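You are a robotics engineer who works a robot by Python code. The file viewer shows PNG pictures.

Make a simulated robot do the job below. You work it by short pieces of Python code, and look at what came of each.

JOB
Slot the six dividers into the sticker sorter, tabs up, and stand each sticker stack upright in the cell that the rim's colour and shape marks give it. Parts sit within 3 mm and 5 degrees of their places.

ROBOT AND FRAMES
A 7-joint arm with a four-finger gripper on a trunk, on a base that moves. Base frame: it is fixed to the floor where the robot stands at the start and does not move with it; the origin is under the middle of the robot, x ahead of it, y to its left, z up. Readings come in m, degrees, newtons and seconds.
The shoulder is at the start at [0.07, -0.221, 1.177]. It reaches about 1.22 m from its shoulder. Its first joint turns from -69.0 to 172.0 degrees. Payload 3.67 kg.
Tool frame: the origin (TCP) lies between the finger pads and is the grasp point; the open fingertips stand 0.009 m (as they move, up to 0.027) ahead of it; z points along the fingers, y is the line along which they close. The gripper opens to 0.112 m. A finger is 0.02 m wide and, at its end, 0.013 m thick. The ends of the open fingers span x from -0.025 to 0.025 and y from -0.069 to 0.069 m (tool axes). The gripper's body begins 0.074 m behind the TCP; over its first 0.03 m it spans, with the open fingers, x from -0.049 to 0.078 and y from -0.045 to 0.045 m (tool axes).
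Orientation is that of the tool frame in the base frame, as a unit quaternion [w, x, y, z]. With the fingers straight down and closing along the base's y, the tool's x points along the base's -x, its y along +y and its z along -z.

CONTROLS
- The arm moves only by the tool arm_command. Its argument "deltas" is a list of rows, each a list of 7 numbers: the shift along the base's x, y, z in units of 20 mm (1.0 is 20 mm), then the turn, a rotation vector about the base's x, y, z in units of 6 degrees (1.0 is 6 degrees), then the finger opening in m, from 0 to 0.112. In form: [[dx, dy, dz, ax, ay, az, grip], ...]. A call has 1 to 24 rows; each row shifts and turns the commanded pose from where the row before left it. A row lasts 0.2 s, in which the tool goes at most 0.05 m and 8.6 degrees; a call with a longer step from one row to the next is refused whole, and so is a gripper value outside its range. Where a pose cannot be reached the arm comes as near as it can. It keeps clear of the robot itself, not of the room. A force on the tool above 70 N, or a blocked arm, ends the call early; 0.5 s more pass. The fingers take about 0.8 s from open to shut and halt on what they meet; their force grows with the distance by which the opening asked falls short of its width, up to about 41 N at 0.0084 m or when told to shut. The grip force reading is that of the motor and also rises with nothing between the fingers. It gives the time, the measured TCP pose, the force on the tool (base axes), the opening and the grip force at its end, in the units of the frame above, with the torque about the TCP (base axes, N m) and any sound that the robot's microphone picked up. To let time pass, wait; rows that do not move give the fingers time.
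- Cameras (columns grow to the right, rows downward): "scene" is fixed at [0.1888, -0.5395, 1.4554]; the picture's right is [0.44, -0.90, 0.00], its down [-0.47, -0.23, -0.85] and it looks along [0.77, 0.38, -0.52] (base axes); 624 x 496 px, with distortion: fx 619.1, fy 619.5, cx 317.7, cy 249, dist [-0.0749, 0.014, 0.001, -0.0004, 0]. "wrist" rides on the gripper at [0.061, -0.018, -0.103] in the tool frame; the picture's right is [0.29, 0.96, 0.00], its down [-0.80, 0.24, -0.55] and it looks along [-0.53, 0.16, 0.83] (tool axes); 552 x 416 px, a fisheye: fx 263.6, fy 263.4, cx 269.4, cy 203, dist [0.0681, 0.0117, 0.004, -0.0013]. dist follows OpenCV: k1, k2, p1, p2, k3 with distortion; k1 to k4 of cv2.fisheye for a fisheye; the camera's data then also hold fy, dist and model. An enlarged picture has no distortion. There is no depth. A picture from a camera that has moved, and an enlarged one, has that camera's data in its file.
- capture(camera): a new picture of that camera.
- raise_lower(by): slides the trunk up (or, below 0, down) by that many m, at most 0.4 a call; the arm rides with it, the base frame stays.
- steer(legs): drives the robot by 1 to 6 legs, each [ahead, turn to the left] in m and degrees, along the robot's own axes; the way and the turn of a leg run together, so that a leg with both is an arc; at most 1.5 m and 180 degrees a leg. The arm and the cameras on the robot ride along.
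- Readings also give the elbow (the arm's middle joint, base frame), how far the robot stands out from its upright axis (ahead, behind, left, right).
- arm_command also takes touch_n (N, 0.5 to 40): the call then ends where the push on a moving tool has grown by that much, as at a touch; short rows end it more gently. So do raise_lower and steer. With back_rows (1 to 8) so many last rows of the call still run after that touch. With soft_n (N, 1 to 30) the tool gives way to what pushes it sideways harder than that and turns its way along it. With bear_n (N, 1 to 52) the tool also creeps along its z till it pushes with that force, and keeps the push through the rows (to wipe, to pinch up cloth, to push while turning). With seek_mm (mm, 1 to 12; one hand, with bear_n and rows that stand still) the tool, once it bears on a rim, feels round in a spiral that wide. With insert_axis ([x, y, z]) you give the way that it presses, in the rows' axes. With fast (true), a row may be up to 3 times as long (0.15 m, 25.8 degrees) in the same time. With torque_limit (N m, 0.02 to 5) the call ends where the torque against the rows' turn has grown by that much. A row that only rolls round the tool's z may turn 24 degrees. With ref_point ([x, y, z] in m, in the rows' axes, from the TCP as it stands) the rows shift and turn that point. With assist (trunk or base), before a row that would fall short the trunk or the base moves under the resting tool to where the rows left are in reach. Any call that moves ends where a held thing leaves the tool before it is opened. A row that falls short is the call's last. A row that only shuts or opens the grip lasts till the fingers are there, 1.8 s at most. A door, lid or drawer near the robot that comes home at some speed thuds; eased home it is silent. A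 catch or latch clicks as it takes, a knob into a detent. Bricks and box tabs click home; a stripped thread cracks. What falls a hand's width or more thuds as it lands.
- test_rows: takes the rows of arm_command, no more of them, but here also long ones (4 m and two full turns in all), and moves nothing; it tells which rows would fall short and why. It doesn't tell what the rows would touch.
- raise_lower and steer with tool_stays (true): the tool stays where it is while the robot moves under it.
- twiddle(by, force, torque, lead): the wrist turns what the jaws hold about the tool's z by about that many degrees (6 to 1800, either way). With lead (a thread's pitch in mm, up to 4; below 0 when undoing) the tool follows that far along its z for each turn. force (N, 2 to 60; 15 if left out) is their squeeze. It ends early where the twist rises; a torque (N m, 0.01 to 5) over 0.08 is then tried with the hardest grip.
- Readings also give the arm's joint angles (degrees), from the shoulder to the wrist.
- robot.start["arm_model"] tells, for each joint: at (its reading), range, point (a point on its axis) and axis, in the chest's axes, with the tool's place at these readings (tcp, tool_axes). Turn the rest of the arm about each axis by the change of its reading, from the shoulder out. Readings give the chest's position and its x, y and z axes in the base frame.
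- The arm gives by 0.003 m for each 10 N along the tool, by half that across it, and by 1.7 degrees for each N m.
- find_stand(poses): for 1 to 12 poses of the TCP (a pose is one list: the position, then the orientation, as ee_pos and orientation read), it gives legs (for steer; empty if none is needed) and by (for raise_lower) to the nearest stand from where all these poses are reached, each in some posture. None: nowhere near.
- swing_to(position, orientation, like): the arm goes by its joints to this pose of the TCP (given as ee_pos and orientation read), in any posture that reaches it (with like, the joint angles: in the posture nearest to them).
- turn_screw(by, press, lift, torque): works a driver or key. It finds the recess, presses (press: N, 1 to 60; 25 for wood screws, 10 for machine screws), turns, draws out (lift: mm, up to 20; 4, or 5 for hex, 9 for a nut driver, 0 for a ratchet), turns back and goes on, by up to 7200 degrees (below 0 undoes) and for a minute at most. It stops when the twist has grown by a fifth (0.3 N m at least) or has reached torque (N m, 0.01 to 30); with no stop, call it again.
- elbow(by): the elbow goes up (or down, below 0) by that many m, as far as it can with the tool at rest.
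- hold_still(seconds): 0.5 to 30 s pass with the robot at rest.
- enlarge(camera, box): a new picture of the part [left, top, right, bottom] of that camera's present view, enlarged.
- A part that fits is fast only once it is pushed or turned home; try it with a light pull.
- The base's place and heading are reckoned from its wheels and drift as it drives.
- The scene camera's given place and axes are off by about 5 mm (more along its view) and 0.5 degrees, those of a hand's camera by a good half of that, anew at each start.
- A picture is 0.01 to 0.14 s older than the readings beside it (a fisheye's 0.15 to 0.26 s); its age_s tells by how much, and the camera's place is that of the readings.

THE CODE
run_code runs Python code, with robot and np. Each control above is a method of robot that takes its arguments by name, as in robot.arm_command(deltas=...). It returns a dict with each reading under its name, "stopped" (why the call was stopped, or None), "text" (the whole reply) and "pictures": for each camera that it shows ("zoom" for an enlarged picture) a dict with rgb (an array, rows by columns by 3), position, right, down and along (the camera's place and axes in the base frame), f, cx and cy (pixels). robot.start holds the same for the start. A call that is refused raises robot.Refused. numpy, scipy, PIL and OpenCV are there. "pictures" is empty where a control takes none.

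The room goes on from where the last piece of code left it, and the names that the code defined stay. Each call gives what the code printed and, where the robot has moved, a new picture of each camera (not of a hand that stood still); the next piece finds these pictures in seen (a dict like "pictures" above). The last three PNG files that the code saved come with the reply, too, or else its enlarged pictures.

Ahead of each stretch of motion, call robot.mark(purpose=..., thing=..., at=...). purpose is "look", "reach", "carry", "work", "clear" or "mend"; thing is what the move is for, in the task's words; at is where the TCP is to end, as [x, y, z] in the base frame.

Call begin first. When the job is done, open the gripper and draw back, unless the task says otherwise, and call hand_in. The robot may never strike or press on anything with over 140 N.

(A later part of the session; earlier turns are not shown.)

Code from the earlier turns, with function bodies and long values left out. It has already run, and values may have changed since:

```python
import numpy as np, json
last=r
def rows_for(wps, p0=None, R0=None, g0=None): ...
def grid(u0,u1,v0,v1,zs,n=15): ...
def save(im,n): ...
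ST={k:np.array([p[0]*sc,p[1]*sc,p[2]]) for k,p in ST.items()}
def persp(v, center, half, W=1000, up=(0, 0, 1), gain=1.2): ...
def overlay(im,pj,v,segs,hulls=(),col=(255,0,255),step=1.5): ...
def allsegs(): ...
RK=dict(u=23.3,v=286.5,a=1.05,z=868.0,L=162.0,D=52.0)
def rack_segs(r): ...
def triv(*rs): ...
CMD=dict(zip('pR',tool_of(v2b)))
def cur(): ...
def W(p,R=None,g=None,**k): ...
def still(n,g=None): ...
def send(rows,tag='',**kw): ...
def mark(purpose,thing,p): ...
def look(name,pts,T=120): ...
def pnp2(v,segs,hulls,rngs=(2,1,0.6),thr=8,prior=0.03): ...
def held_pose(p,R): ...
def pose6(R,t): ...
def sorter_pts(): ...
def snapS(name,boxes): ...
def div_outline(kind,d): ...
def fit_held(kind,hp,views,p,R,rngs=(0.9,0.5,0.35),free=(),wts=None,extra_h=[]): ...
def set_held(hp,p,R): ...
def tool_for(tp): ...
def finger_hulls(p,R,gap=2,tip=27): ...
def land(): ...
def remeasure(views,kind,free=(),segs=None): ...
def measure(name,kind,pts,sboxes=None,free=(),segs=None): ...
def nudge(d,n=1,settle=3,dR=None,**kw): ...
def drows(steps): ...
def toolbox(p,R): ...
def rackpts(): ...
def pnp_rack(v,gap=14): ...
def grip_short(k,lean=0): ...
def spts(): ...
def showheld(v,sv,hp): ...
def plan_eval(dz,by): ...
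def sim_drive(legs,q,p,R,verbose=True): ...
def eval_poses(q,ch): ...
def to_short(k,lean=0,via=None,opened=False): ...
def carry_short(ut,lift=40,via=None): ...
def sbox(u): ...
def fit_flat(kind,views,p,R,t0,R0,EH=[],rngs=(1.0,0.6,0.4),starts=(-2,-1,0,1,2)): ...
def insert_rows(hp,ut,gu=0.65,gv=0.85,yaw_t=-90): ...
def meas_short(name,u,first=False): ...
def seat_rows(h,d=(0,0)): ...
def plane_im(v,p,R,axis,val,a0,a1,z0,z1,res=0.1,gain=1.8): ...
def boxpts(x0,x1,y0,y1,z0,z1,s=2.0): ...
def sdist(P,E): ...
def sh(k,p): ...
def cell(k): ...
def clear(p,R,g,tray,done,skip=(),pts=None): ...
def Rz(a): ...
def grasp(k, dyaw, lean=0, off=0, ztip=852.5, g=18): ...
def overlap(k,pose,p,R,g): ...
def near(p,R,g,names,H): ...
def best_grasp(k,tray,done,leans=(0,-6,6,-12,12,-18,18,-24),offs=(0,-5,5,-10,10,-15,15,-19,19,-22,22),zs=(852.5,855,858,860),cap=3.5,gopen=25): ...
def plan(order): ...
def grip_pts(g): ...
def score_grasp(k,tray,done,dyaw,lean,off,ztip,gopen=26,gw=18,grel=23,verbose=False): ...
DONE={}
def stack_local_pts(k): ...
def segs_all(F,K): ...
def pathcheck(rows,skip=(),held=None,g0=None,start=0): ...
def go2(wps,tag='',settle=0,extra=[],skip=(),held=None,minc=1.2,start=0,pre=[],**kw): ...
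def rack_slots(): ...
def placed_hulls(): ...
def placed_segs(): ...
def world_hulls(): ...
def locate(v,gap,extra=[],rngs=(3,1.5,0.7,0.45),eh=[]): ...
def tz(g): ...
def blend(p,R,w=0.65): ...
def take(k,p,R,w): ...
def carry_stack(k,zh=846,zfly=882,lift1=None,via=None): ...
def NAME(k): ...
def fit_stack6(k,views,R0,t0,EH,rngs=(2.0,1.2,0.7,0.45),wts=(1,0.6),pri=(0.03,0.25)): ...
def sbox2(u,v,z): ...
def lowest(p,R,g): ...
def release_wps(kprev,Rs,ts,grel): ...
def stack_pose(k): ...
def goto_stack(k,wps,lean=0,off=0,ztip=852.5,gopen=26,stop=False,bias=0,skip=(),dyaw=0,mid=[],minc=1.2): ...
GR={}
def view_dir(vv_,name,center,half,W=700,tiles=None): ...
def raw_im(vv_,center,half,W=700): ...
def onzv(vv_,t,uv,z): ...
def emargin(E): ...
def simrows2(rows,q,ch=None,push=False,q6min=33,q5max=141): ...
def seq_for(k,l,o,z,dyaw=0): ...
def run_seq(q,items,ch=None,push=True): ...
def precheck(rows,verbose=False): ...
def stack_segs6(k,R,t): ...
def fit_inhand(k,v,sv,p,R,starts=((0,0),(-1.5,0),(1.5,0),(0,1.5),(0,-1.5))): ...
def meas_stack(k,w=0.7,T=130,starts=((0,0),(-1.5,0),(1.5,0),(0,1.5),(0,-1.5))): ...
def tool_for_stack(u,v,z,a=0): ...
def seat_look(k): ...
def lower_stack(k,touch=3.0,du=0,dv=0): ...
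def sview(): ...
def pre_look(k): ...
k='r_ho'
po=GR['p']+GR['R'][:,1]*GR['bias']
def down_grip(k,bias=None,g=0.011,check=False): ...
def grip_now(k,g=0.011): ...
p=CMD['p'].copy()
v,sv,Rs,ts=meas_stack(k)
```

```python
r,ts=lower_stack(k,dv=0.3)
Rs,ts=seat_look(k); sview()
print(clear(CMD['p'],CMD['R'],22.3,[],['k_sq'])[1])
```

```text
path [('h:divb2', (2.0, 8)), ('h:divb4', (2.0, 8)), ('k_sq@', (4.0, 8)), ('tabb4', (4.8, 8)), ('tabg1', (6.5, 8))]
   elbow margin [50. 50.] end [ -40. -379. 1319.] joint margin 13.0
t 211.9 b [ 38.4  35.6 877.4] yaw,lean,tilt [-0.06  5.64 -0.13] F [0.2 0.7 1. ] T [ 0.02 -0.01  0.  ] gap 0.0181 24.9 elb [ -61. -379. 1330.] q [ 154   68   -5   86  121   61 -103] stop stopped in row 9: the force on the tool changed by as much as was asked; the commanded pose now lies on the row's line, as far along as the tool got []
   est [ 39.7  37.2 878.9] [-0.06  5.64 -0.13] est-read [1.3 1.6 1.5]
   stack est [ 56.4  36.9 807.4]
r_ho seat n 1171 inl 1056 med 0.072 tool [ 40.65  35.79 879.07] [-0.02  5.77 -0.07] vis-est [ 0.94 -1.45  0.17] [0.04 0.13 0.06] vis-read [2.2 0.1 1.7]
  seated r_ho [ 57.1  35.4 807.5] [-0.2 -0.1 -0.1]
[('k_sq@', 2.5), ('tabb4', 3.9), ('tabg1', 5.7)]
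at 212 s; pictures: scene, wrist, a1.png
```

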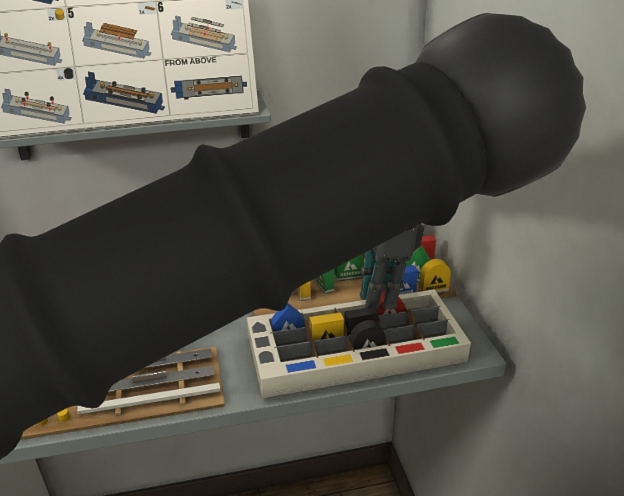

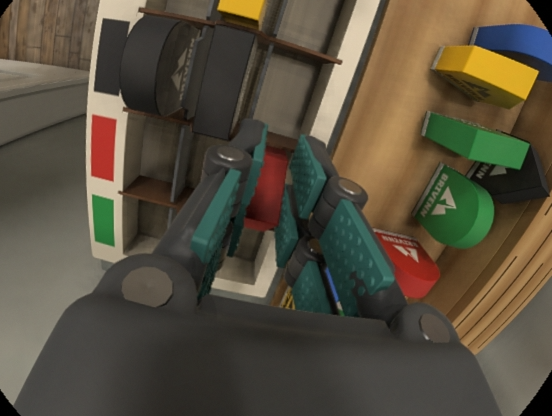

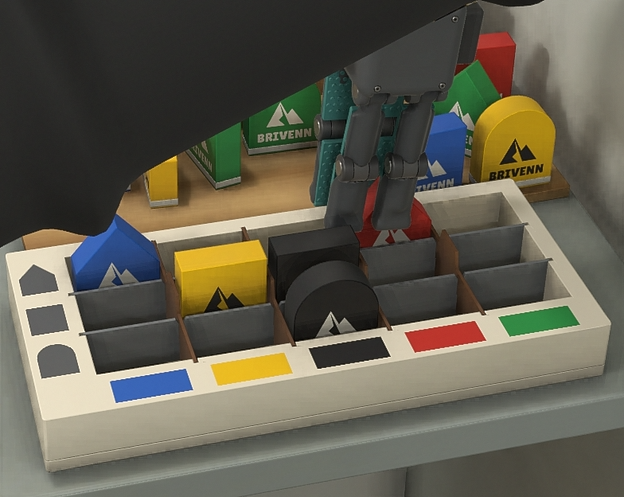

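```python
import inspect
print(ST, DONE)
score_grasp('b_ar',list(ST),list(DONE)+['r_ho'],0,6,-22,858,25,verbose=True)
print(best_grasp('b_ar',list(ST),list(DONE)+['r_ho']))
print(last['joint angles'], last.get('elbow'))
```

```text
{'b_ar': array([-90.495 , 174.9001,  93.2062]), 'y_ho': array([-60.5786, 152.2561,  85.9706]), 'g_sq': array([-21.0094, 163.9873, 101.4281]), 'k_ho': array([-13.6166, 217.5533, -10.2892]), 'g_ar': array([ 31.4957, 179.1803,  -1.4568]), 'r_ar': array([ 87.2984, 164.0277,  90.7486]), 'r_sq': array([174.4733, 189.3227,  -2.5959]), 'g_ho': array([152.3436, 146.0389, -48.2092]), 'b_sq': array([103.1517,  97.8615,   6.9225]), 'y_ar': array([166.7702, 100.8572,   1.4803])} {'y_sq': array([-56.1351,   0.4532,  -0.2353]), 'k_ar': array([  0.6, -35.3,   0. ]), 'b_ho': array([-111.2642,   36.3257,    0.0626]), 'k_sq': array([ 0.1224,  1.4382, -0.0549])}
b_ar dyaw 0 lean 6 off -22 ztip 858 open 25 area 240 pick [('y_ho', 3.5), ('rack', 8.6), ('shelf', 16.1)] place [('sorter', 17.3), ('tabb1', 22.5), ('y_sq@', 24.8)]
(4.33, 6, -22, 858)
[153.6, 68.2, -5.2, 85.7, 120.7, 61.4, -102.6] [0.5647, -0.4513, 1.3302]
at 212 s; pictures: none, as the robot has not moved
```

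```python
k='b_ar'
wps=release_wps('r_ho',Rs,ts,22)
r=goto_stack(k,wps,lean=6,off=-22,ztip=858,gopen=25,stop=True,bias=0)
v=pre_look(k)
print(GR['p'],CMD['p'])
```

```text
t 213.3 b [ 38.1  36.3 878.4] yaw,lean,tilt [-0.06  5.69 -0.23] F [ 0.4  0.7 -0.6] T [0.02 0.01 0.01] gap 0.0219 0.0 elb [ -61. -379. 1330.] q [ 154   68   -5   86  121   61 -102] stop None ['mean force: [-0.03, 0.26, 0.32]']
   est [ 40.6  35.9 879.1] [-0.02  5.76 -0.08] est-read [ 2.4 -0.3  0.7]
   path [('r_ho@', (3.5, 2)), ('b_ar', (6.3, 14)), ('y_ho', (9.2, 11)), ('rack', (12.5, 14)), ('shelf', (16.1, 14))]
   elbow margin [52. 52.] end [-163. -197. 1426.] joint margin 12.0
t 217.5 b [-94.9 193.1 904.7] yaw,lean,tilt [-86.67   6.01   0.23] F [-0.6  0.2  0.3] T [-0.02  0.01  0.02] gap 0.0239 0.1 elb [-173. -201. 1419.] q [136  44  -1  85 141  43 -13] stop None ['mean force: [0.07, 0.01, -0.03]']
   est [-91.6 194.1 904.7] [-86.79   6.     0.  ] est-read [ 3.4  1.  -0. ]
b_ar pre n 649 inl 535 med 0.08 tool [-93.5  195.21 905.99] [-86.48   5.99   0.22] vis-est [-1.93  1.07  1.3 ] [ 0.31 -0.01  0.22] vis-read [1.4 2.1 1.3]
[-91.5729 194.1417 883.957 ] [-92.9216 194.8926 905.5988]
at 218 s; pictures: scene, wrist, a1.png
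```

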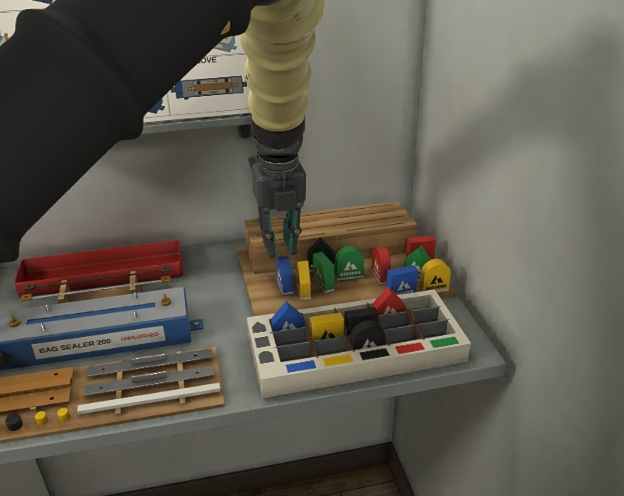

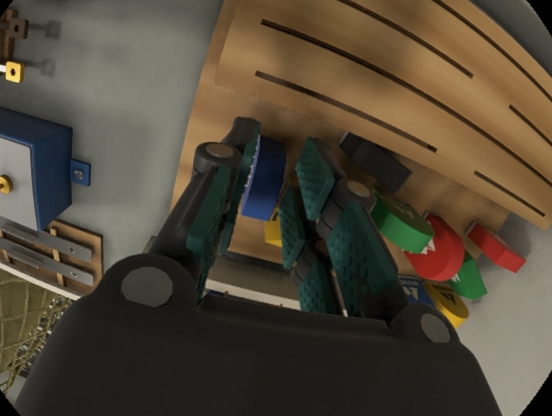

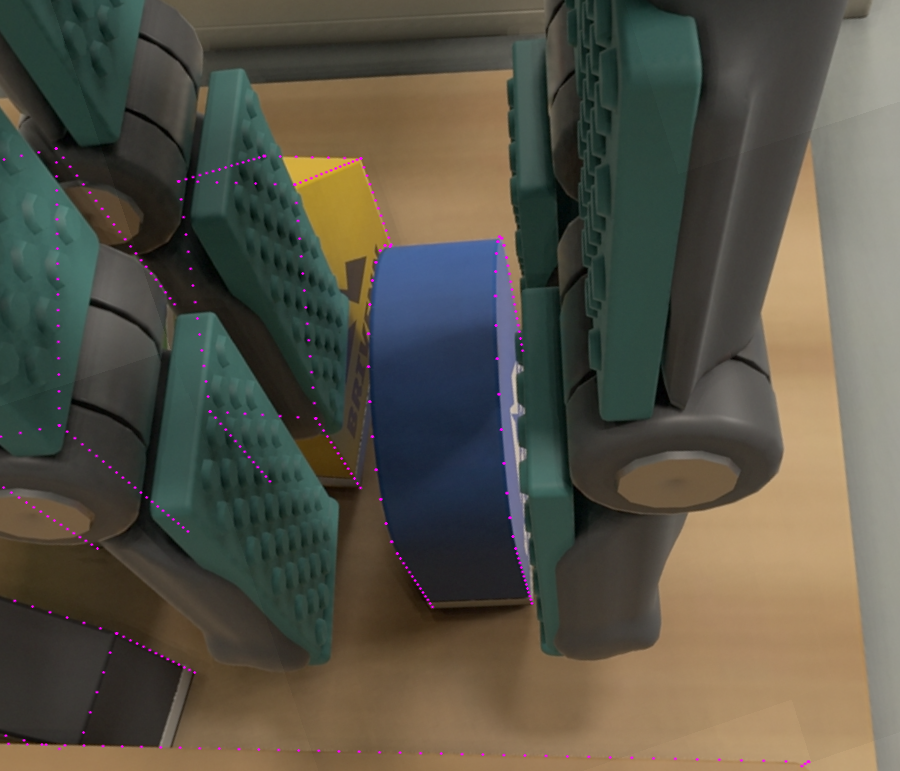

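```python
down_grip(k)
p=CMD['p'].copy()
r=carry_stack(k, zh=844, via=[W(p+[0,0,30],step=0.02,rad=0.008),W(p+[-22,-45,76],step=0.03,rad=0.02)])
v,sv,Rs,ts=meas_stack(k)
```

```text
path [('y_ho', (3.5, 4)), ('rack', (8.5, 1)), ('shelf', (15.6, 0)), ('poster', (16.6, 0)), ('k_ho', (25.4, 4))]
   elbow margin [230. 229.] end [-170. -196. 1407.] joint margin 23.0
t 218.9 b [-93.6 193.6 884.7] yaw,lean,tilt [-86.67   6.01   0.23] F [ 0.2  0.1 -1. ] T [-0.01 -0.    0.01] gap 0.0239 0.0 elb [-167. -198. 1408.] q [134  45   0  85 141  42 -13] stop None []
   est [-91.6 194.1 884. ] [-86.79   6.     0.  ] est-read [ 2.1  0.5 -0.7]
t 220.3 b [-93.6 193.7 885. ] yaw,lean,tilt [-87.05   5.69  -0.24] F [ 0.6 -0.7  0.3] T [-0.    0.04  0.  ] gap 0.0184 24.0 elb [-173. -195. 1405.] q [134  44   0  85 141  42 -12] stop None ['mean force: [0.08, 0.16, -0.1]']
   est [-91.6 194.1 884. ] [-86.79   6.     0.  ] est-read [ 2.   0.5 -1. ]
   path [('h:wall2', (6.0, 17)), ('h:divb1', (6.0, 17)), ('h:b_ho@', (7.0, 8)), ('shelf', (7.8, 3)), ('h:divg2', (8.0, 17))]
   elbow margin [89. 89.] end [ -79. -444. 1398.] joint margin -9.0
t 224.6 b [-133.9  -37.6  919. ] yaw,lean,tilt [0.06 6.16 0.37] F [-0.8 -0.4 -0.6] T [-0.03  0.01  0.03] gap 0.0181 24.5 elb [-134. -384. 1474.] q [166  51 -24 112 130  44 -95] stop None ['mean force: [0.05, -0.24, -0.49]']
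   est [-131.3  -36.   920. ] [ 0.  6. -0.] est-read [2.6 1.6 1. ]
b_ar n 682 inl 594 med 0.048 tool [-131.16  -36.66  921.04] [0.1  6.29 0.32] vis-est [ 0.11 -0.66  1.08] [0.1  0.29 0.32] vis-read [2.7 0.9 2. ]
  stack b_ar [-111.52  -36.32  844.18] rot [0.52 0.29 0.35] x [-0.84  0.73  0.   -0.18 -0.81 -0.31] score 258 [66, 253] in tool [-27.9   0.7  74.2]
at 225 s; pictures: scene, wrist, a1.png
```

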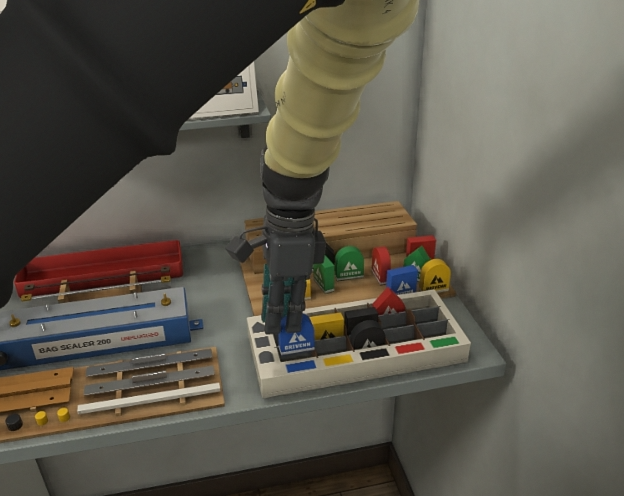

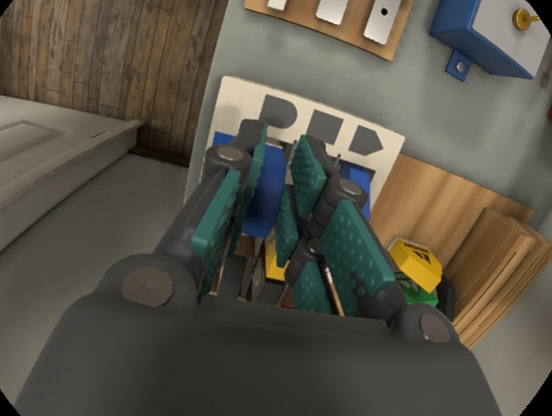

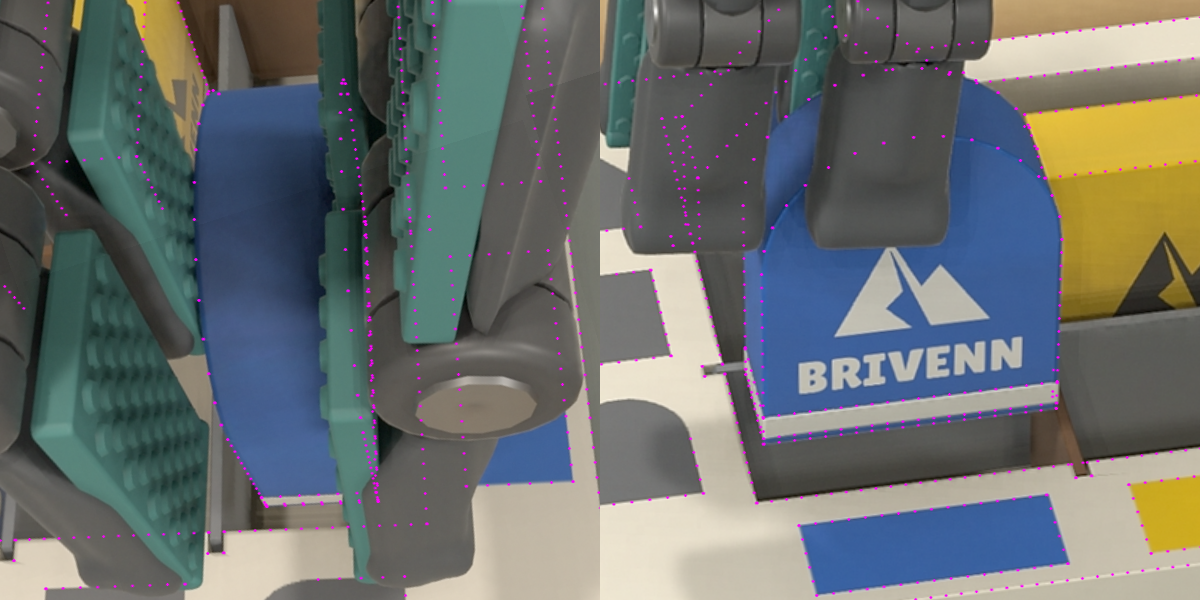

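```python
r,ts=lower_stack(k); Rs,ts=seat_look(k); sview()
print(best_grasp('y_ho',list(ST),list(DONE)+['b_ar']))
score_grasp('y_ho',list(ST),list(DONE)+['b_ar'],0,0,15,853,27,verbose=True)
```

```text
path [('h:wall2', (2.0, 8)), ('h:divb1', (2.0, 8)), ('h:wall0', (7.4, 8)), ('h:divg2', (7.9, 0)), ('h:tabb1', (10.1, 4))]
   elbow margin [133. 133.] end [-123. -364. 1457.] joint margin 4.0
t 227.2 b [-133.9  -35.6  883.3] yaw,lean,tilt [-0.41  6.25 -0.33] F [ 0.2 -0.2  0.3] T [-0.01  0.01 -0.03] gap 0.0181 24.3 elb [-125. -363. 1458.] q [162  52 -23 112 129  40 -93] stop stopped in row 11: the force on the tool changed by as much as was asked; the commanded pose now lies on the row's line, as far along as the tool got []
   est [-132.6  -34.   884.8] [-0.41  6.25 -0.33] est-read [1.3 1.6 1.5]
   stack est [-112.9  -33.   808. ]
b_ar seat n 561 inl 496 med 0.057 tool [-132.07  -35.26  885.26] [-0.38  6.27 -0.14] vis-est [ 0.56 -1.25  0.46] [0.03 0.02 0.19] vis-read [1.9 0.4 2. ]
  seated b_ar [-112.4  -34.5  808.4] [ 1.   0.3 -0.2]
(5.05, 0, 15, 852.5)
y_ho dyaw 0 lean 0 off 15 ztip 853 open 27 area 300 pick [('g_sq', 3.6), ('g_ar', 39.7), ('k_ho', 48.1)] place [('y_sq@', 2.2), ('k_sq@', 2.2), ('tabb3', 3.1)]
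at 227 s; pictures: scene, wrist, a1.png
```

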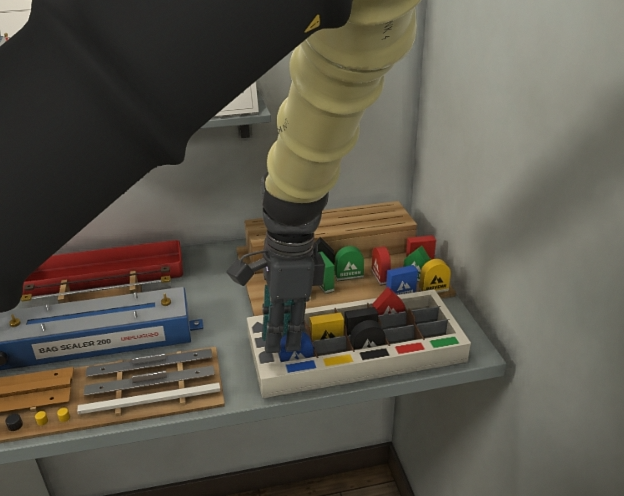

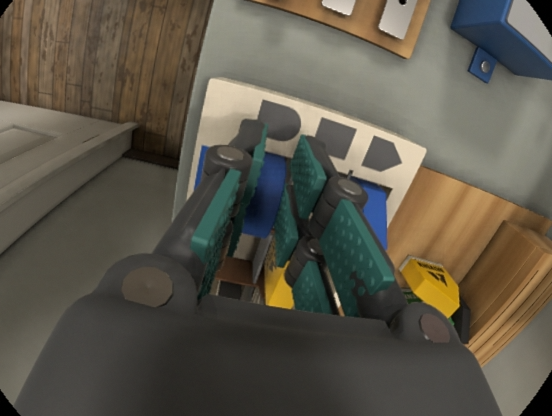

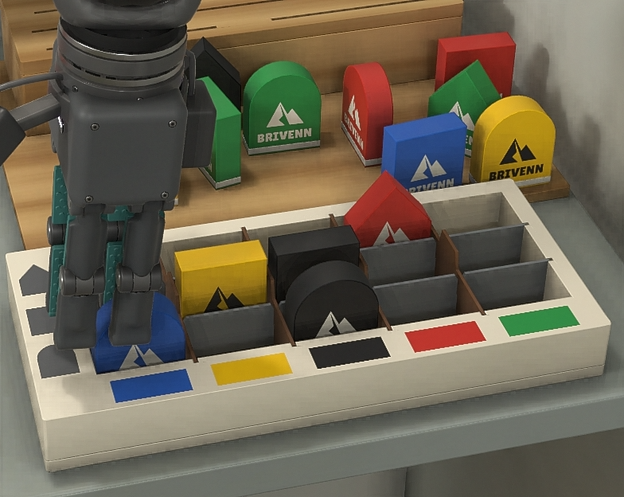

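```python
k='y_ho'
wps=release_wps('b_ar',Rs,ts,26)
r=goto_stack(k,wps,lean=0,off=15,ztip=853,gopen=26,stop=True,bias=0)
v=pre_look(k)
print(GR['p'],CMD['p'])
```

```text
t 228.0 b [-133.6  -36.   883.1] yaw,lean,tilt [-0.41  6.25 -0.33] F [-0.6 -0.1  0.3] T [0.03 0.01 0.03] gap 0.0261 0.1 elb [-124. -365. 1455.] q [162  52 -23 112 129  40 -93] stop None ['mean force: [-0.04, 0.28, -0.36]']
   est [-132.1  -35.1  885.2] [-0.38  6.27 -0.16] est-read [1.5 0.9 2.1]
   path [('y_ho', (4.0, 14)), ('b_ho@', (10.0, 7)), ('b_ar@', (12.7, 2)), ('g_sq', (14.0, 14)), ('y_sq@', (23.5, 6))]
   elbow margin [135. 135.] end [-169. -220. 1432.] joint margin 5.0
t 231.7 b [-64.1 134.8 904.2] yaw,lean,tilt [-94.03  -0.4   -0.11] F [-0.1  0.1  0. ] T [-0.03 -0.02 -0.02] gap 0.0261 0.1 elb [-164. -223. 1430.] q [139  45  -6  87 140  48  -8] stop None ['mean force: [-0.07, 0.53, -0.06]']
   est [-61.6 137.3 904.2] [-94.03   0.     0.  ] est-read [2.5 2.5 0. ]
y_ho pre n 1224 inl 1132 med 0.073 tool [-61.01 137.01 906.34] [-94.03  -0.39  -0.  ] vis-est [ 0.62 -0.28  2.11] [-0.   -0.39 -0.  ] vis-read [3.1 2.2 2.1]
[-61.6326 137.2932 879.1   ] [-61.1996 137.0968 905.7087]
at 232 s; pictures: scene, wrist, a1.png
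```

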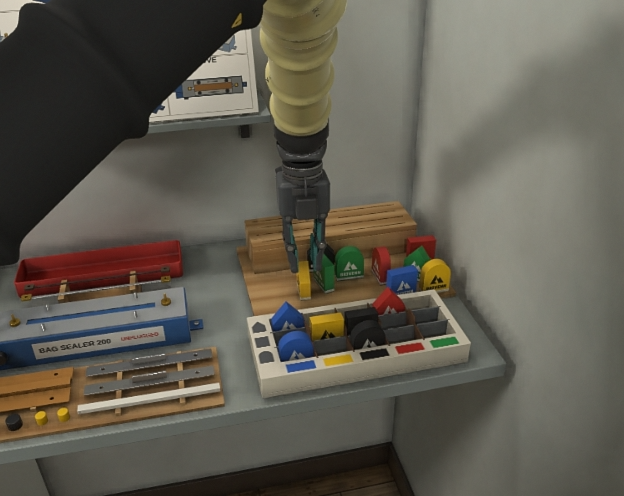

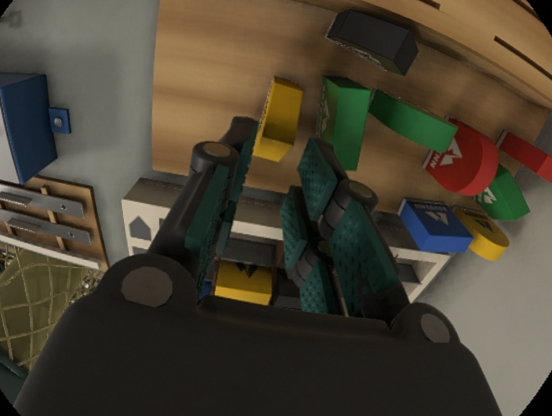

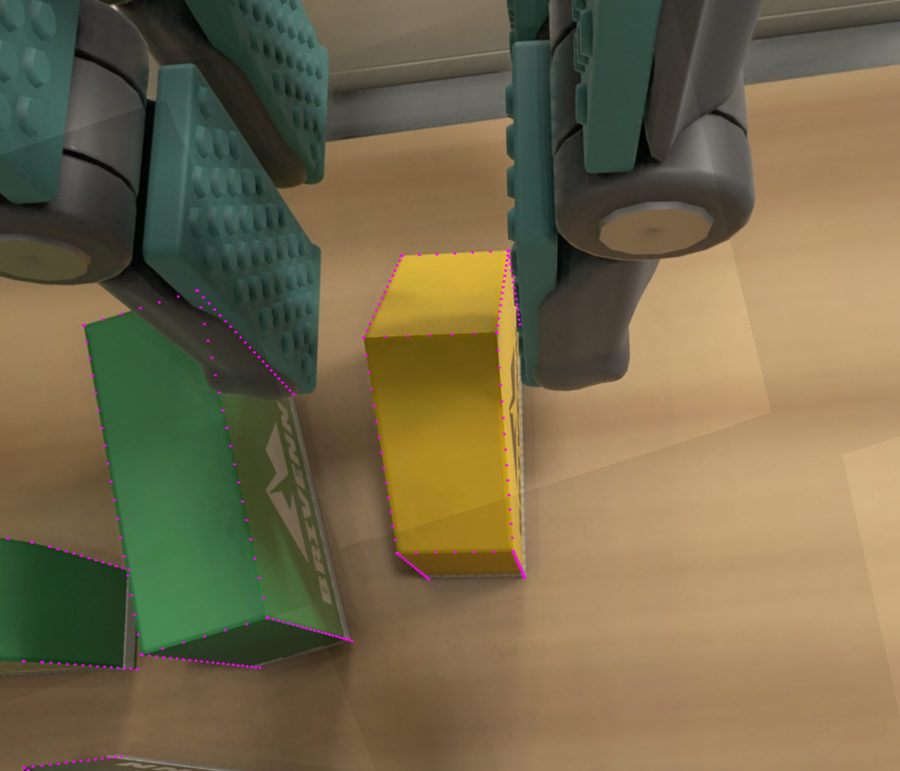

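```python
down_grip(k)
r=carry_stack(k, zh=844, zfly=880)
v,sv,Rs,ts=meas_stack(k)
```

```text
path [('g_sq', (4.1, 5)), ('g_ar', (40.2, 5)), ('sorter', (45.3, 0)), ('k_ho', (48.1, 0)), ('shelf', (49.2, 0))]
   elbow margin [210. 210.] end [-160. -216. 1413.] joint margin 24.0
t 233.3 b [-64.  135.6 876.2] yaw,lean,tilt [-94.03   0.     0.  ] F [ 0.  -0.3  0.6] T [-0.02  0.01  0.01] gap 0.0261 0.0 elb [-161. -216. 1409.] q [137  46  -5  87 139  46  -7] stop None []
   est [-61.6 137.3 879.1] [-94.03   0.     0.  ] est-read [2.4 1.7 2.9]
t 234.4 b [-64.7 135.6 876.6] yaw,lean,tilt [-94.03   0.     0.  ] F [ 0.4  0.  -1. ] T [ 0.01  0.   -0.02] gap 0.0181 24.5 elb [-158. -217. 1412.] q [137  46  -5  87 139  46  -7] stop None ['mean force: [-0.18, -0.08, 0.18]']
   est [-61.6 137.3 879.1] [-94.03   0.     0.  ] est-read [3.  1.7 2.5]
   path [('h:b_ho@', (5.3, 17)), ('h:divb1', (6.0, 17)), ('h:divb3', (6.0, 17)), ('g_sq', (8.0, 1)), ('h:wall1', (8.0, 17))]
   elbow margin [83. 83.] end [ -73. -384. 1372.] joint margin 7.0
t 238.9 b [-43.1  33.8 912.3] yaw,lean,tilt [ 0.03  0.05 -0.1 ] F [-0.7  0.2 -0.2] T [ 0.02 -0.01 -0.03] gap 0.0181 24.4 elb [ -74. -386. 1374.] q [160  64  -9  98 113  58 -89] stop None ['mean force: [0.12, -0.2, -0.48]']
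   est [-41.   36.  915.1] [ 0.  0. -0.] est-read [2.1 2.2 2.8]
y_ho n 1221 inl 1047 med 0.057 tool [-40.57  34.53 912.99] [0.03 0.07 0.02] vis-est [ 0.43 -1.47 -2.11] [0.03 0.07 0.02] vis-read [2.5 0.7 0.7]
  stack y_ho [-56.11  36.03 843.25] rot [ 1.76 -0.15  0.51] x [ 0.64 -1.39 -0.22  0.08 -1.78 -0.48] score 203 [176, 160] in tool [15.5  1.5 69.7]
at 239 s; pictures: scene, wrist, a1.png
```

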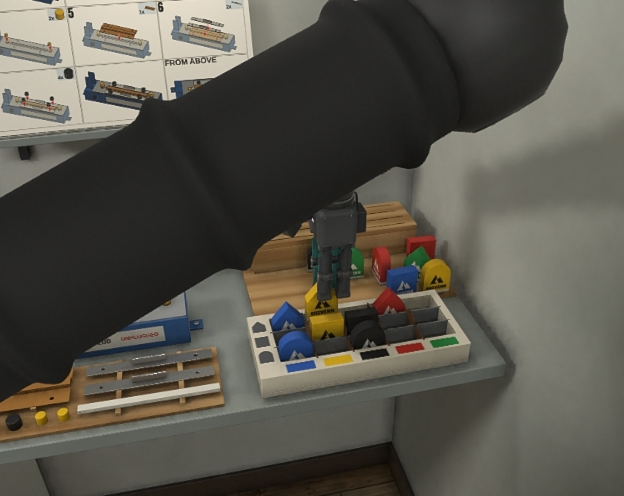

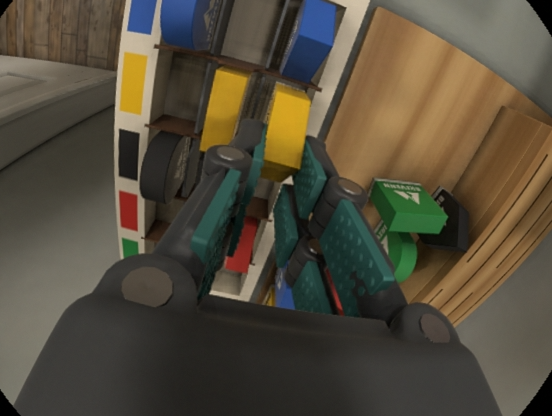

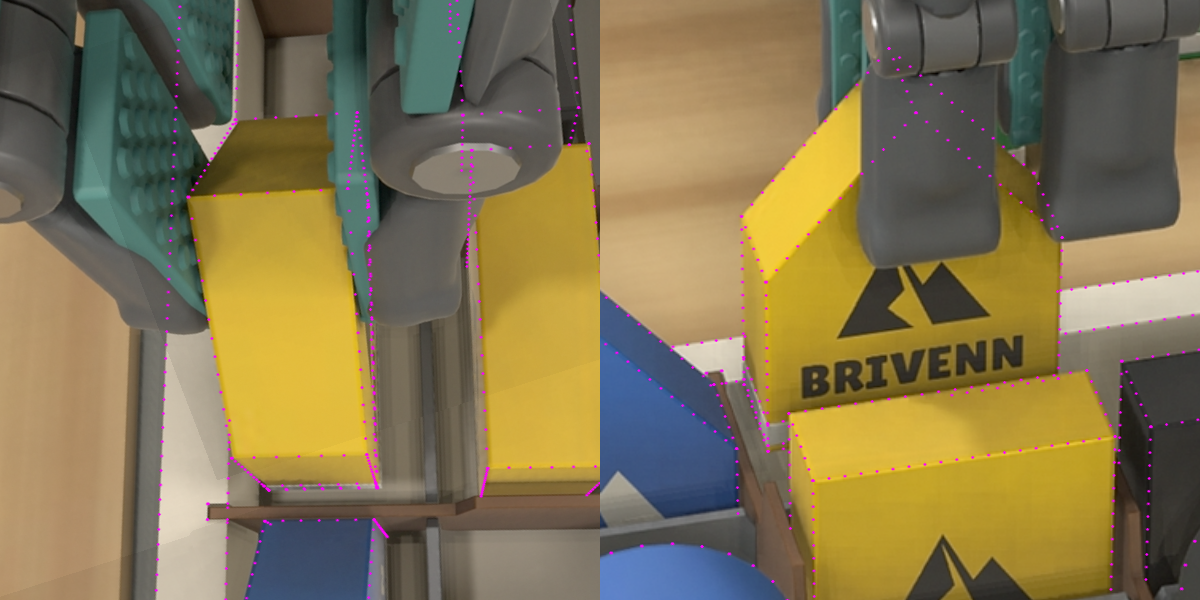

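```python
r,ts=lower_stack(k,dv=0.7); Rs,ts=seat_look(k); sview()
print(best_grasp('g_sq',list(ST),list(DONE)+['y_ho']))
score_grasp('g_sq',list(ST),list(DONE)+['y_ho'],0,0,0,853.5,26,verbose=True)
```

```text
path [('h:divb1', (2.0, 8)), ('h:divb3', (2.0, 8)), ('k_sq@', (2.1, 8)), ('tabb3', (2.4, 8)), ('tabg1', (2.9, 8))]
   elbow margin [74. 74.] end [ -64. -373. 1354.] joint margin 11.0
t 241.9 b [-43.5  34.6 877.1] yaw,lean,tilt [-0.48  0.05 -0.1 ] F [-1.4  0.3  2. ] T [-0.04  0.1   0.03] gap 0.0181 24.4 elb [ -68. -374. 1354.] q [155  66  -7  97 112  56 -88] stop stopped in row 13: the force on the tool changed by as much as was asked; the commanded pose now lies on the row's line, as far along as the tool got []
   est [-42.2  36.2 878.6] [-0.48  0.05 -0.1 ] est-read [1.3 1.6 1.5]
   stack est [-57.7  38.  808.9]
y_ho seat n 1037 inl 914 med 0.044 tool [-42.27  35.45 878.07] [-0.45 -0.01  0.1 ] vis-est [-0.04 -0.73 -0.53] [ 0.04 -0.06  0.2 ] vis-read [1.3 0.9 1. ]
  seated y_ho [-57.7  37.  808.3] [ 1.7 -0.2  0. ]
(5.5, 0, 0, 852.5)
g_sq dyaw 0 lean 0 off 0 ztip 853.5 open 26 area 400 pick [('g_ar', 3.9), ('k_ho', 12.1), ('shelf', 36.3)] place [('tabb2', 3.6), ('r_ho@', 10.6), ('sorter', 15.4)]
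at 242 s; pictures: scene, wrist, a1.png
```

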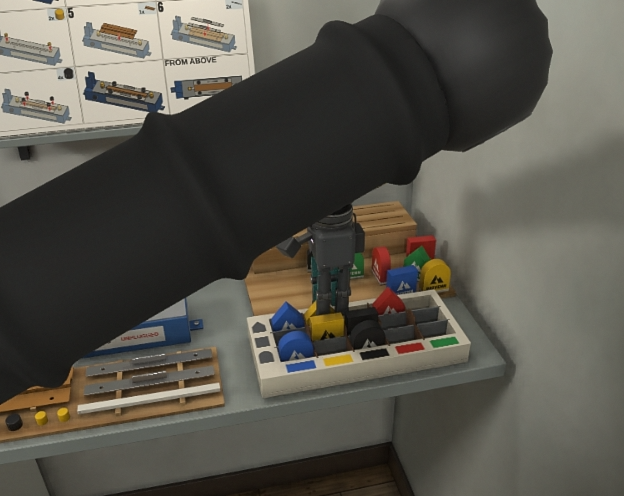

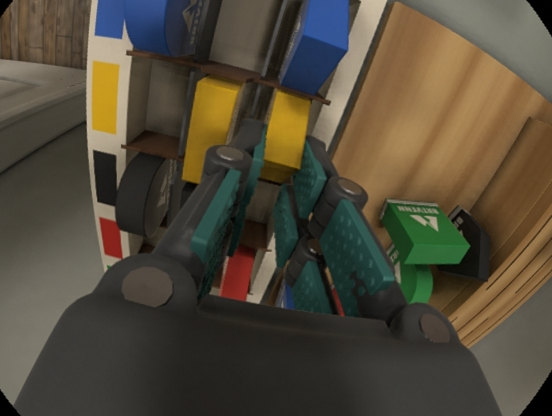

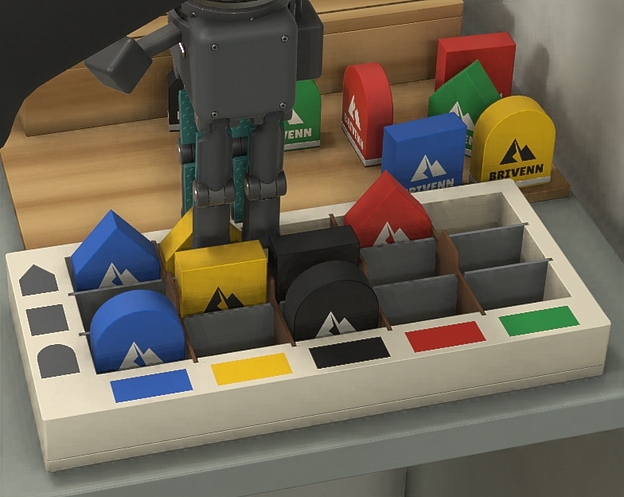

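```python
k='g_sq'
wps=release_wps('y_ho',Rs,ts,22)
r=goto_stack(k,wps,lean=0,off=0,ztip=853.5,gopen=25.5,stop=True,bias=0)
v=pre_look(k)
print(GR['p'],CMD['p'])
```

```text
t 242.6 b [-42.6  34.  875.8] yaw,lean,tilt [-0.48  0.2  -0.16] F [ 0.3 -0.5 -0.3] T [-0.01  0.01  0.  ] gap 0.022 0.0 elb [ -68. -374. 1354.] q [155  66  -7  97 112  56 -88] stop None ['mean force: [-0.04, 0.24, 0.75]']
   est [-42.3  35.5 878.1] [-0.45 -0.01  0.08] est-read [0.3 1.6 2.3]
   path [('y_ho@', (3.4, 2)), ('g_sq', (12.0, 13)), ('k_ho', (13.3, 13)), ('g_ar', (14.3, 13)), ('y_sq@', (14.8, 2))]
   elbow margin [78. 78.] end [-138. -226. 1385.] joint margin 11.0
t 246.2 b [-22.2 163.1 899.7] yaw,lean,tilt [-78.73  -0.15  -0.05] F [ 0.4 -0.8  0.5] T [-0.    0.04  0.02] gap 0.0251 0.1 elb [-143. -224. 1384.] q [134  50   2  78 136  54 -24] stop None ['mean force: [0.07, -0.08, -0.56]']
   est [-21.  164.  902.2] [-78.57   0.     0.  ] est-read [1.2 0.9 2.5]
g_sq pre n 1198 inl 1082 med 0.097 tool [-19.82 163.96 901.64] [-78.77  -0.21   0.01] vis-est [ 1.19 -0.03 -0.58] [-0.2  -0.21  0.01] vis-read [2.4 0.8 1.9]
[-21.0094 163.9873 879.6   ] [-20.1789 163.9684 901.8167]
at 246 s; pictures: scene, wrist, a1.png
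```

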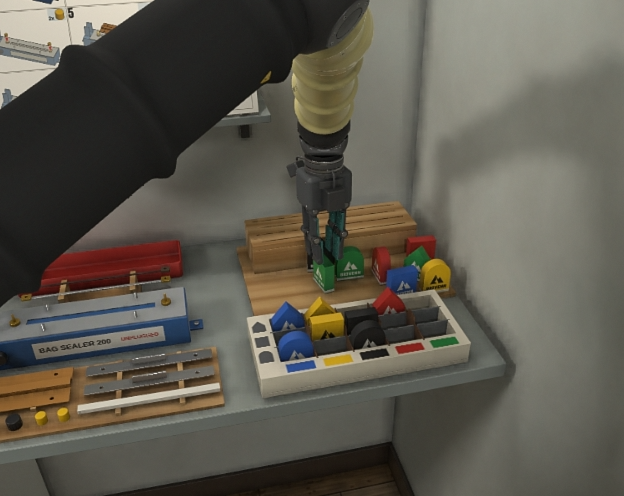

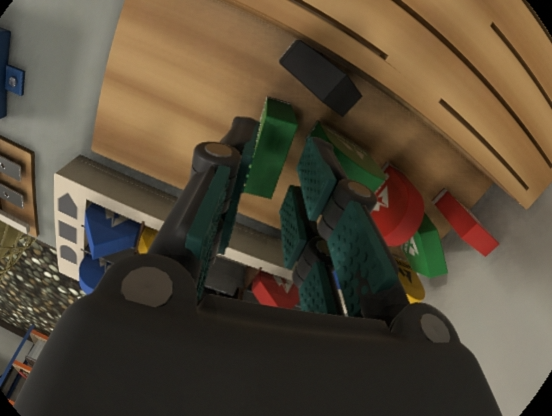

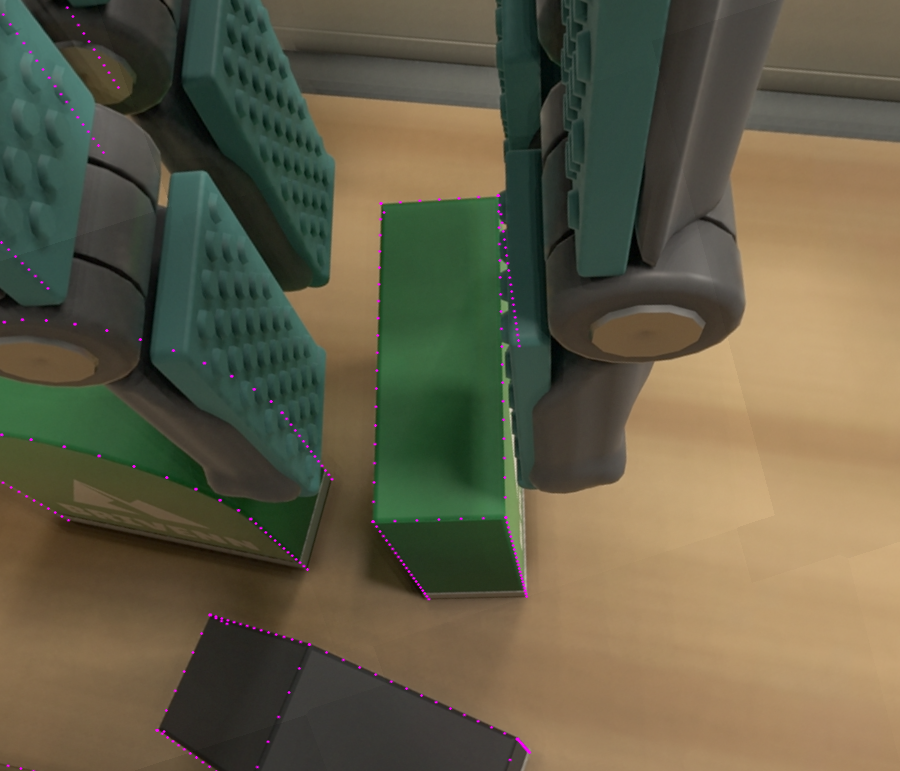

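```python
down_grip(k)
r=carry_stack(k, zh=853, zfly=882)
v,sv,Rs,ts=meas_stack(k)
```

```text
path [('g_ar', (3.9, 4)), ('k_ho', (12.1, 4)), ('shelf', (35.8, 0)), ('rack', (36.5, 2)), ('poster', (47.3, 0))]
   elbow margin [188. 188.] end [-136. -219. 1373.] joint margin 28.0
t 247.7 b [-22.4 163.  877.7] yaw,lean,tilt [-78.73  -0.15  -0.05] F [-0.9 -0.  -0.4] T [ 0.   -0.01  0.  ] gap 0.0251 0.1 elb [-137. -221. 1371.] q [132  50   3  78 136  52 -24] stop None []
   est [-21.  164.  879.6] [-78.57   0.     0.  ] est-read [1.4 1.  1.9]
t 248.6 b [-22.3 163.  877.7] yaw,lean,tilt [-78.73   0.16  -0.2 ] F [-0.3 -0.   0.1] T [-0.02  0.04  0.05] gap 0.0188 27.9 elb [-133. -218. 1371.] q [132  50   3  78 136  52 -24] stop None ['mean force: [-0.2, 0.01, -0.07]']
   est [-21.  164.  879.6] [-78.57   0.     0.  ] est-read [1.3 1.  1.9]
   path [('h:tabb2', (3.2, 15)), ('h:r_ho@', (7.5, 10)), ('shelf', (9.6, 3)), ('g_ar', (11.7, 1)), ('k_ho', (13.5, 1))]
   elbow margin [58. 58.] end [ -48. -424. 1314.] joint margin 2.0
t 253.2 b [110.5  -2.6 920.9] yaw,lean,tilt [-0.23  0.15 -0.05] F [ 0.8 -0.4 -1.1] T [-0.02 -0.02 -0.01] gap 0.0179 27.5 elb [ -78. -392. 1385.] q [ 162   63  -18   84  124   59 -108] stop None ['mean force: [0.03, -0.01, -0.36]']
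   est [112.   -0.  924.6] [0. 0. 0.] est-read [1.5 2.6 3.7]
g_sq n 968 inl 897 med 0.05 tool [111.93  -1.13 924.36] [-0.2   0.13  0.04] vis-est [-0.07 -1.13 -0.24] [-0.2   0.13  0.04] vis-read [1.5 1.5 3.5]
  stack g_sq [111.03  -2.53 854.26] rot [-1.18 -0.06 -0.54] x [ 0.9  -1.49 -0.19 -0.33  1.13  0.34] score 249 [92, 240] in tool [ 0.7 -1.4 70.1]
at 253 s; pictures: scene, wrist, a1.png
```

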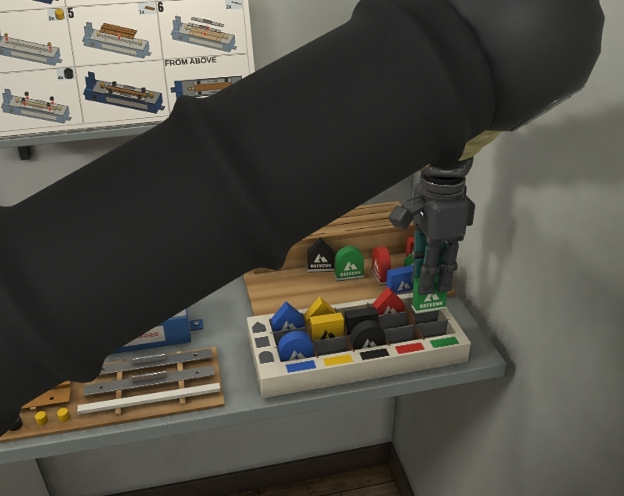

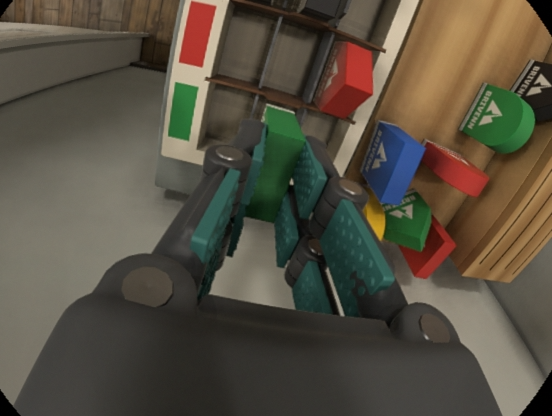

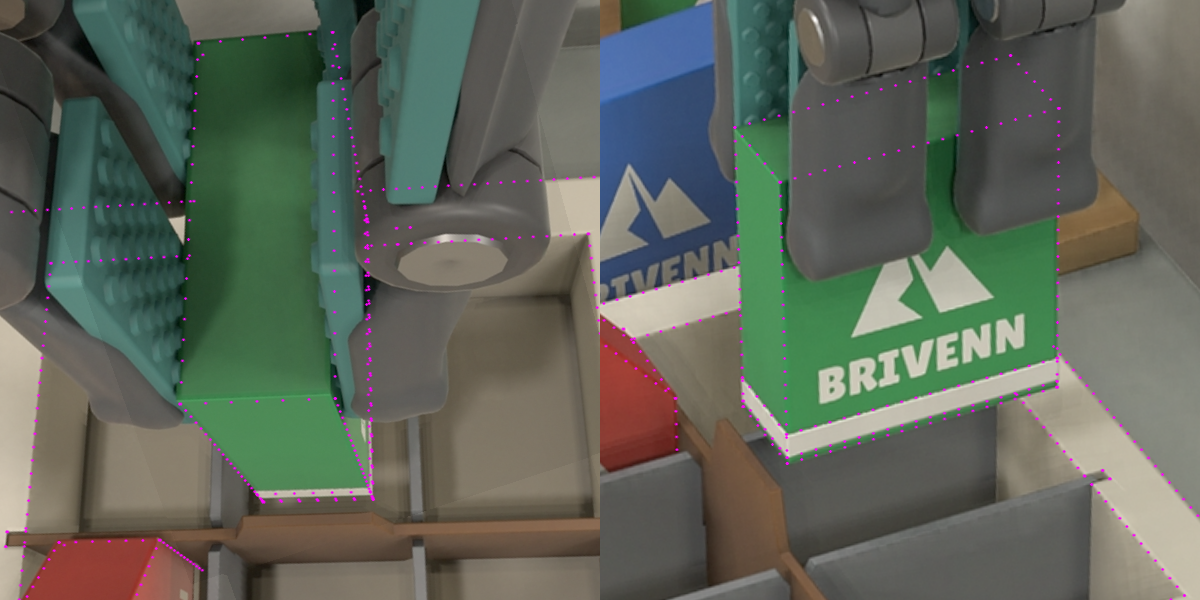

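```python
r,ts=lower_stack(k,du=0.3); Rs,ts=seat_look(k); sview()
print(best_grasp('r_ar',list(ST),list(DONE)+['g_sq']))
score_grasp('r_ar',list(ST),list(DONE)+['g_sq'],0,0,0,853.5,28,verbose=True)
```

```text
path [('h:wall3', (1.7, 11)), ('h:tabb2', (2.2, 1)), ('h:divb2', (2.3, 11)), ('tabb2', (3.1, 11)), ('h:divg1', (7.3, 9))]
   elbow margin [54. 54.] end [ -44. -380. 1346.] joint margin 8.0
t 256.4 b [112.   -0.9 877.3] yaw,lean,tilt [ 0.65  0.25 -0.26] F [-0.1  0.2  0.2] T [ 0.   -0.03  0.01] gap 0.0179 28.6 elb [ -70. -385. 1362.] q [ 158   65  -16   83  122   56 -109] stop stopped in row 13: the force on the tool changed by as much as was asked; the commanded pose now lies on the row's line, as far along as the tool got []
   est [113.3   0.7 878.8] [ 0.65  0.25 -0.26] est-read [1.3 1.6 1.5]
   stack est [112.3  -0.3 808.7]
g_sq seat n 1033 inl 902 med 0.08 tool [113.92  -0.33 879.34] [ 0.65  0.26 -0.31] vis-est [ 0.62 -1.04  0.54] [ 0.01  0.01 -0.04] vis-read [1.9 0.6 2. ]
  seated g_sq [112.9  -1.3 809.2] [-0.8  0.1  0.3]
(5.5, 0, 0, 852.5)
r_ar dyaw 0 lean 0 off 0 ztip 853.5 open 28 area 398 pick [('g_ar', 4.3), ('g_ho', 12.5), ('r_sq', 29.3)] place [('tabb2', 3.6), ('tabb4', 3.6), ('k_sq@', 6.0)]
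at 256 s; pictures: scene, wrist, a1.png
```

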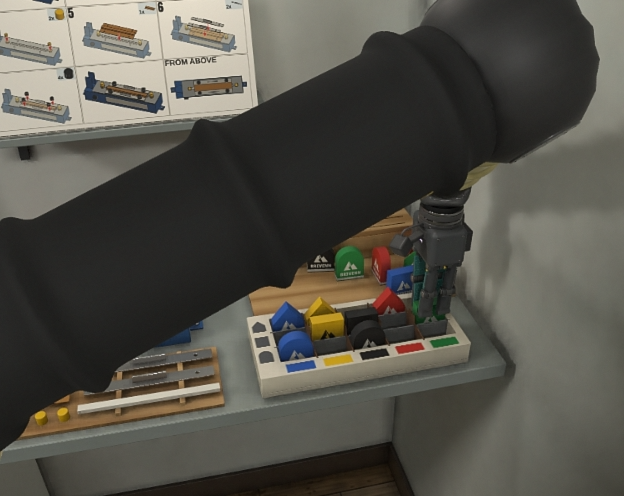

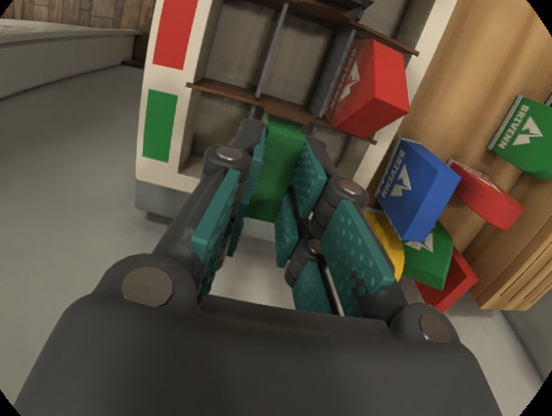

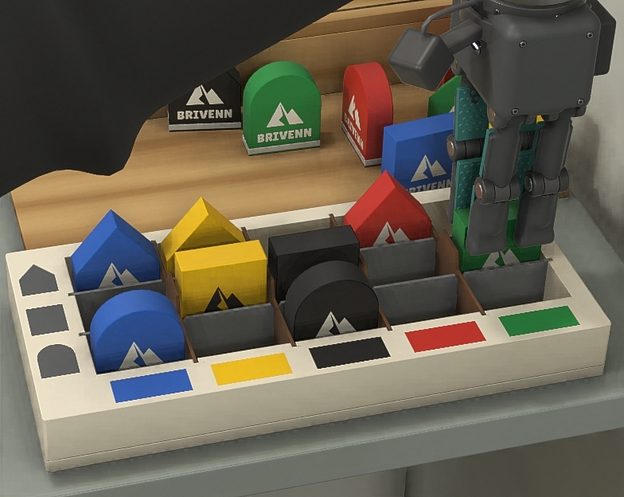

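```python
k='r_ar'
wps=release_wps('g_sq',Rs,ts,25)
r=goto_stack(k,wps,lean=0,off=0,ztip=853.5,gopen=25,stop=True,bias=0)
v=pre_look(k)
print(GR['p'],CMD['p'])
```

```text
t 257.5 b [110.5   1.9 877.7] yaw,lean,tilt [ 0.65  0.14 -0.31] F [ 0.   0.4 -1. ] T [0.01 0.02 0.  ] gap 0.0244 0.0 elb [ -66. -383. 1360.] q [ 158   65  -16   83  122   56 -108] stop None ['mean force: [-0.1, 0.0, -0.08]']
   est [113.9  -0.2 879.3] [ 0.65  0.26 -0.3 ] est-read [ 3.3 -2.1  1.6]
   path [('r_ar', (6.5, 14)), ('g_sq@', (16.1, 2)), ('r_ho@', (17.4, 6)), ('g_ar', (17.8, 14)), ('g_ho', (20.9, 14))]
   elbow margin [55. 55.] end [-108. -213. 1349.] joint margin 10.0
t 262.0 b [ 82.1 164.4 902.6] yaw,lean,tilt [-89.32   0.19   0.18] F [0.5 0.3 0.4] T [ 0.   -0.01 -0.01] gap 0.0244 0.0 elb [-125. -216. 1342.] q [128  52   4  63 141  60 -25] stop None ['mean force: [0.13, 0.11, 0.17]']
   est [ 87.3 164.  902.2] [-89.25   0.     0.  ] est-read [ 5.2 -0.4 -0.4]
r_ar pre n 1154 inl 1050 med 0.07 tool [ 85.67 166.37 903.86] [-89.28   0.17   0.31] vis-est [-1.63  2.34  1.64] [-0.03  0.17  0.31] vis-read [3.6 2.  1.3]
[ 87.2984 164.0277 879.6   ] [ 86.1588 165.6654 903.3655]
at 262 s; pictures: scene, wrist, a1.png
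```

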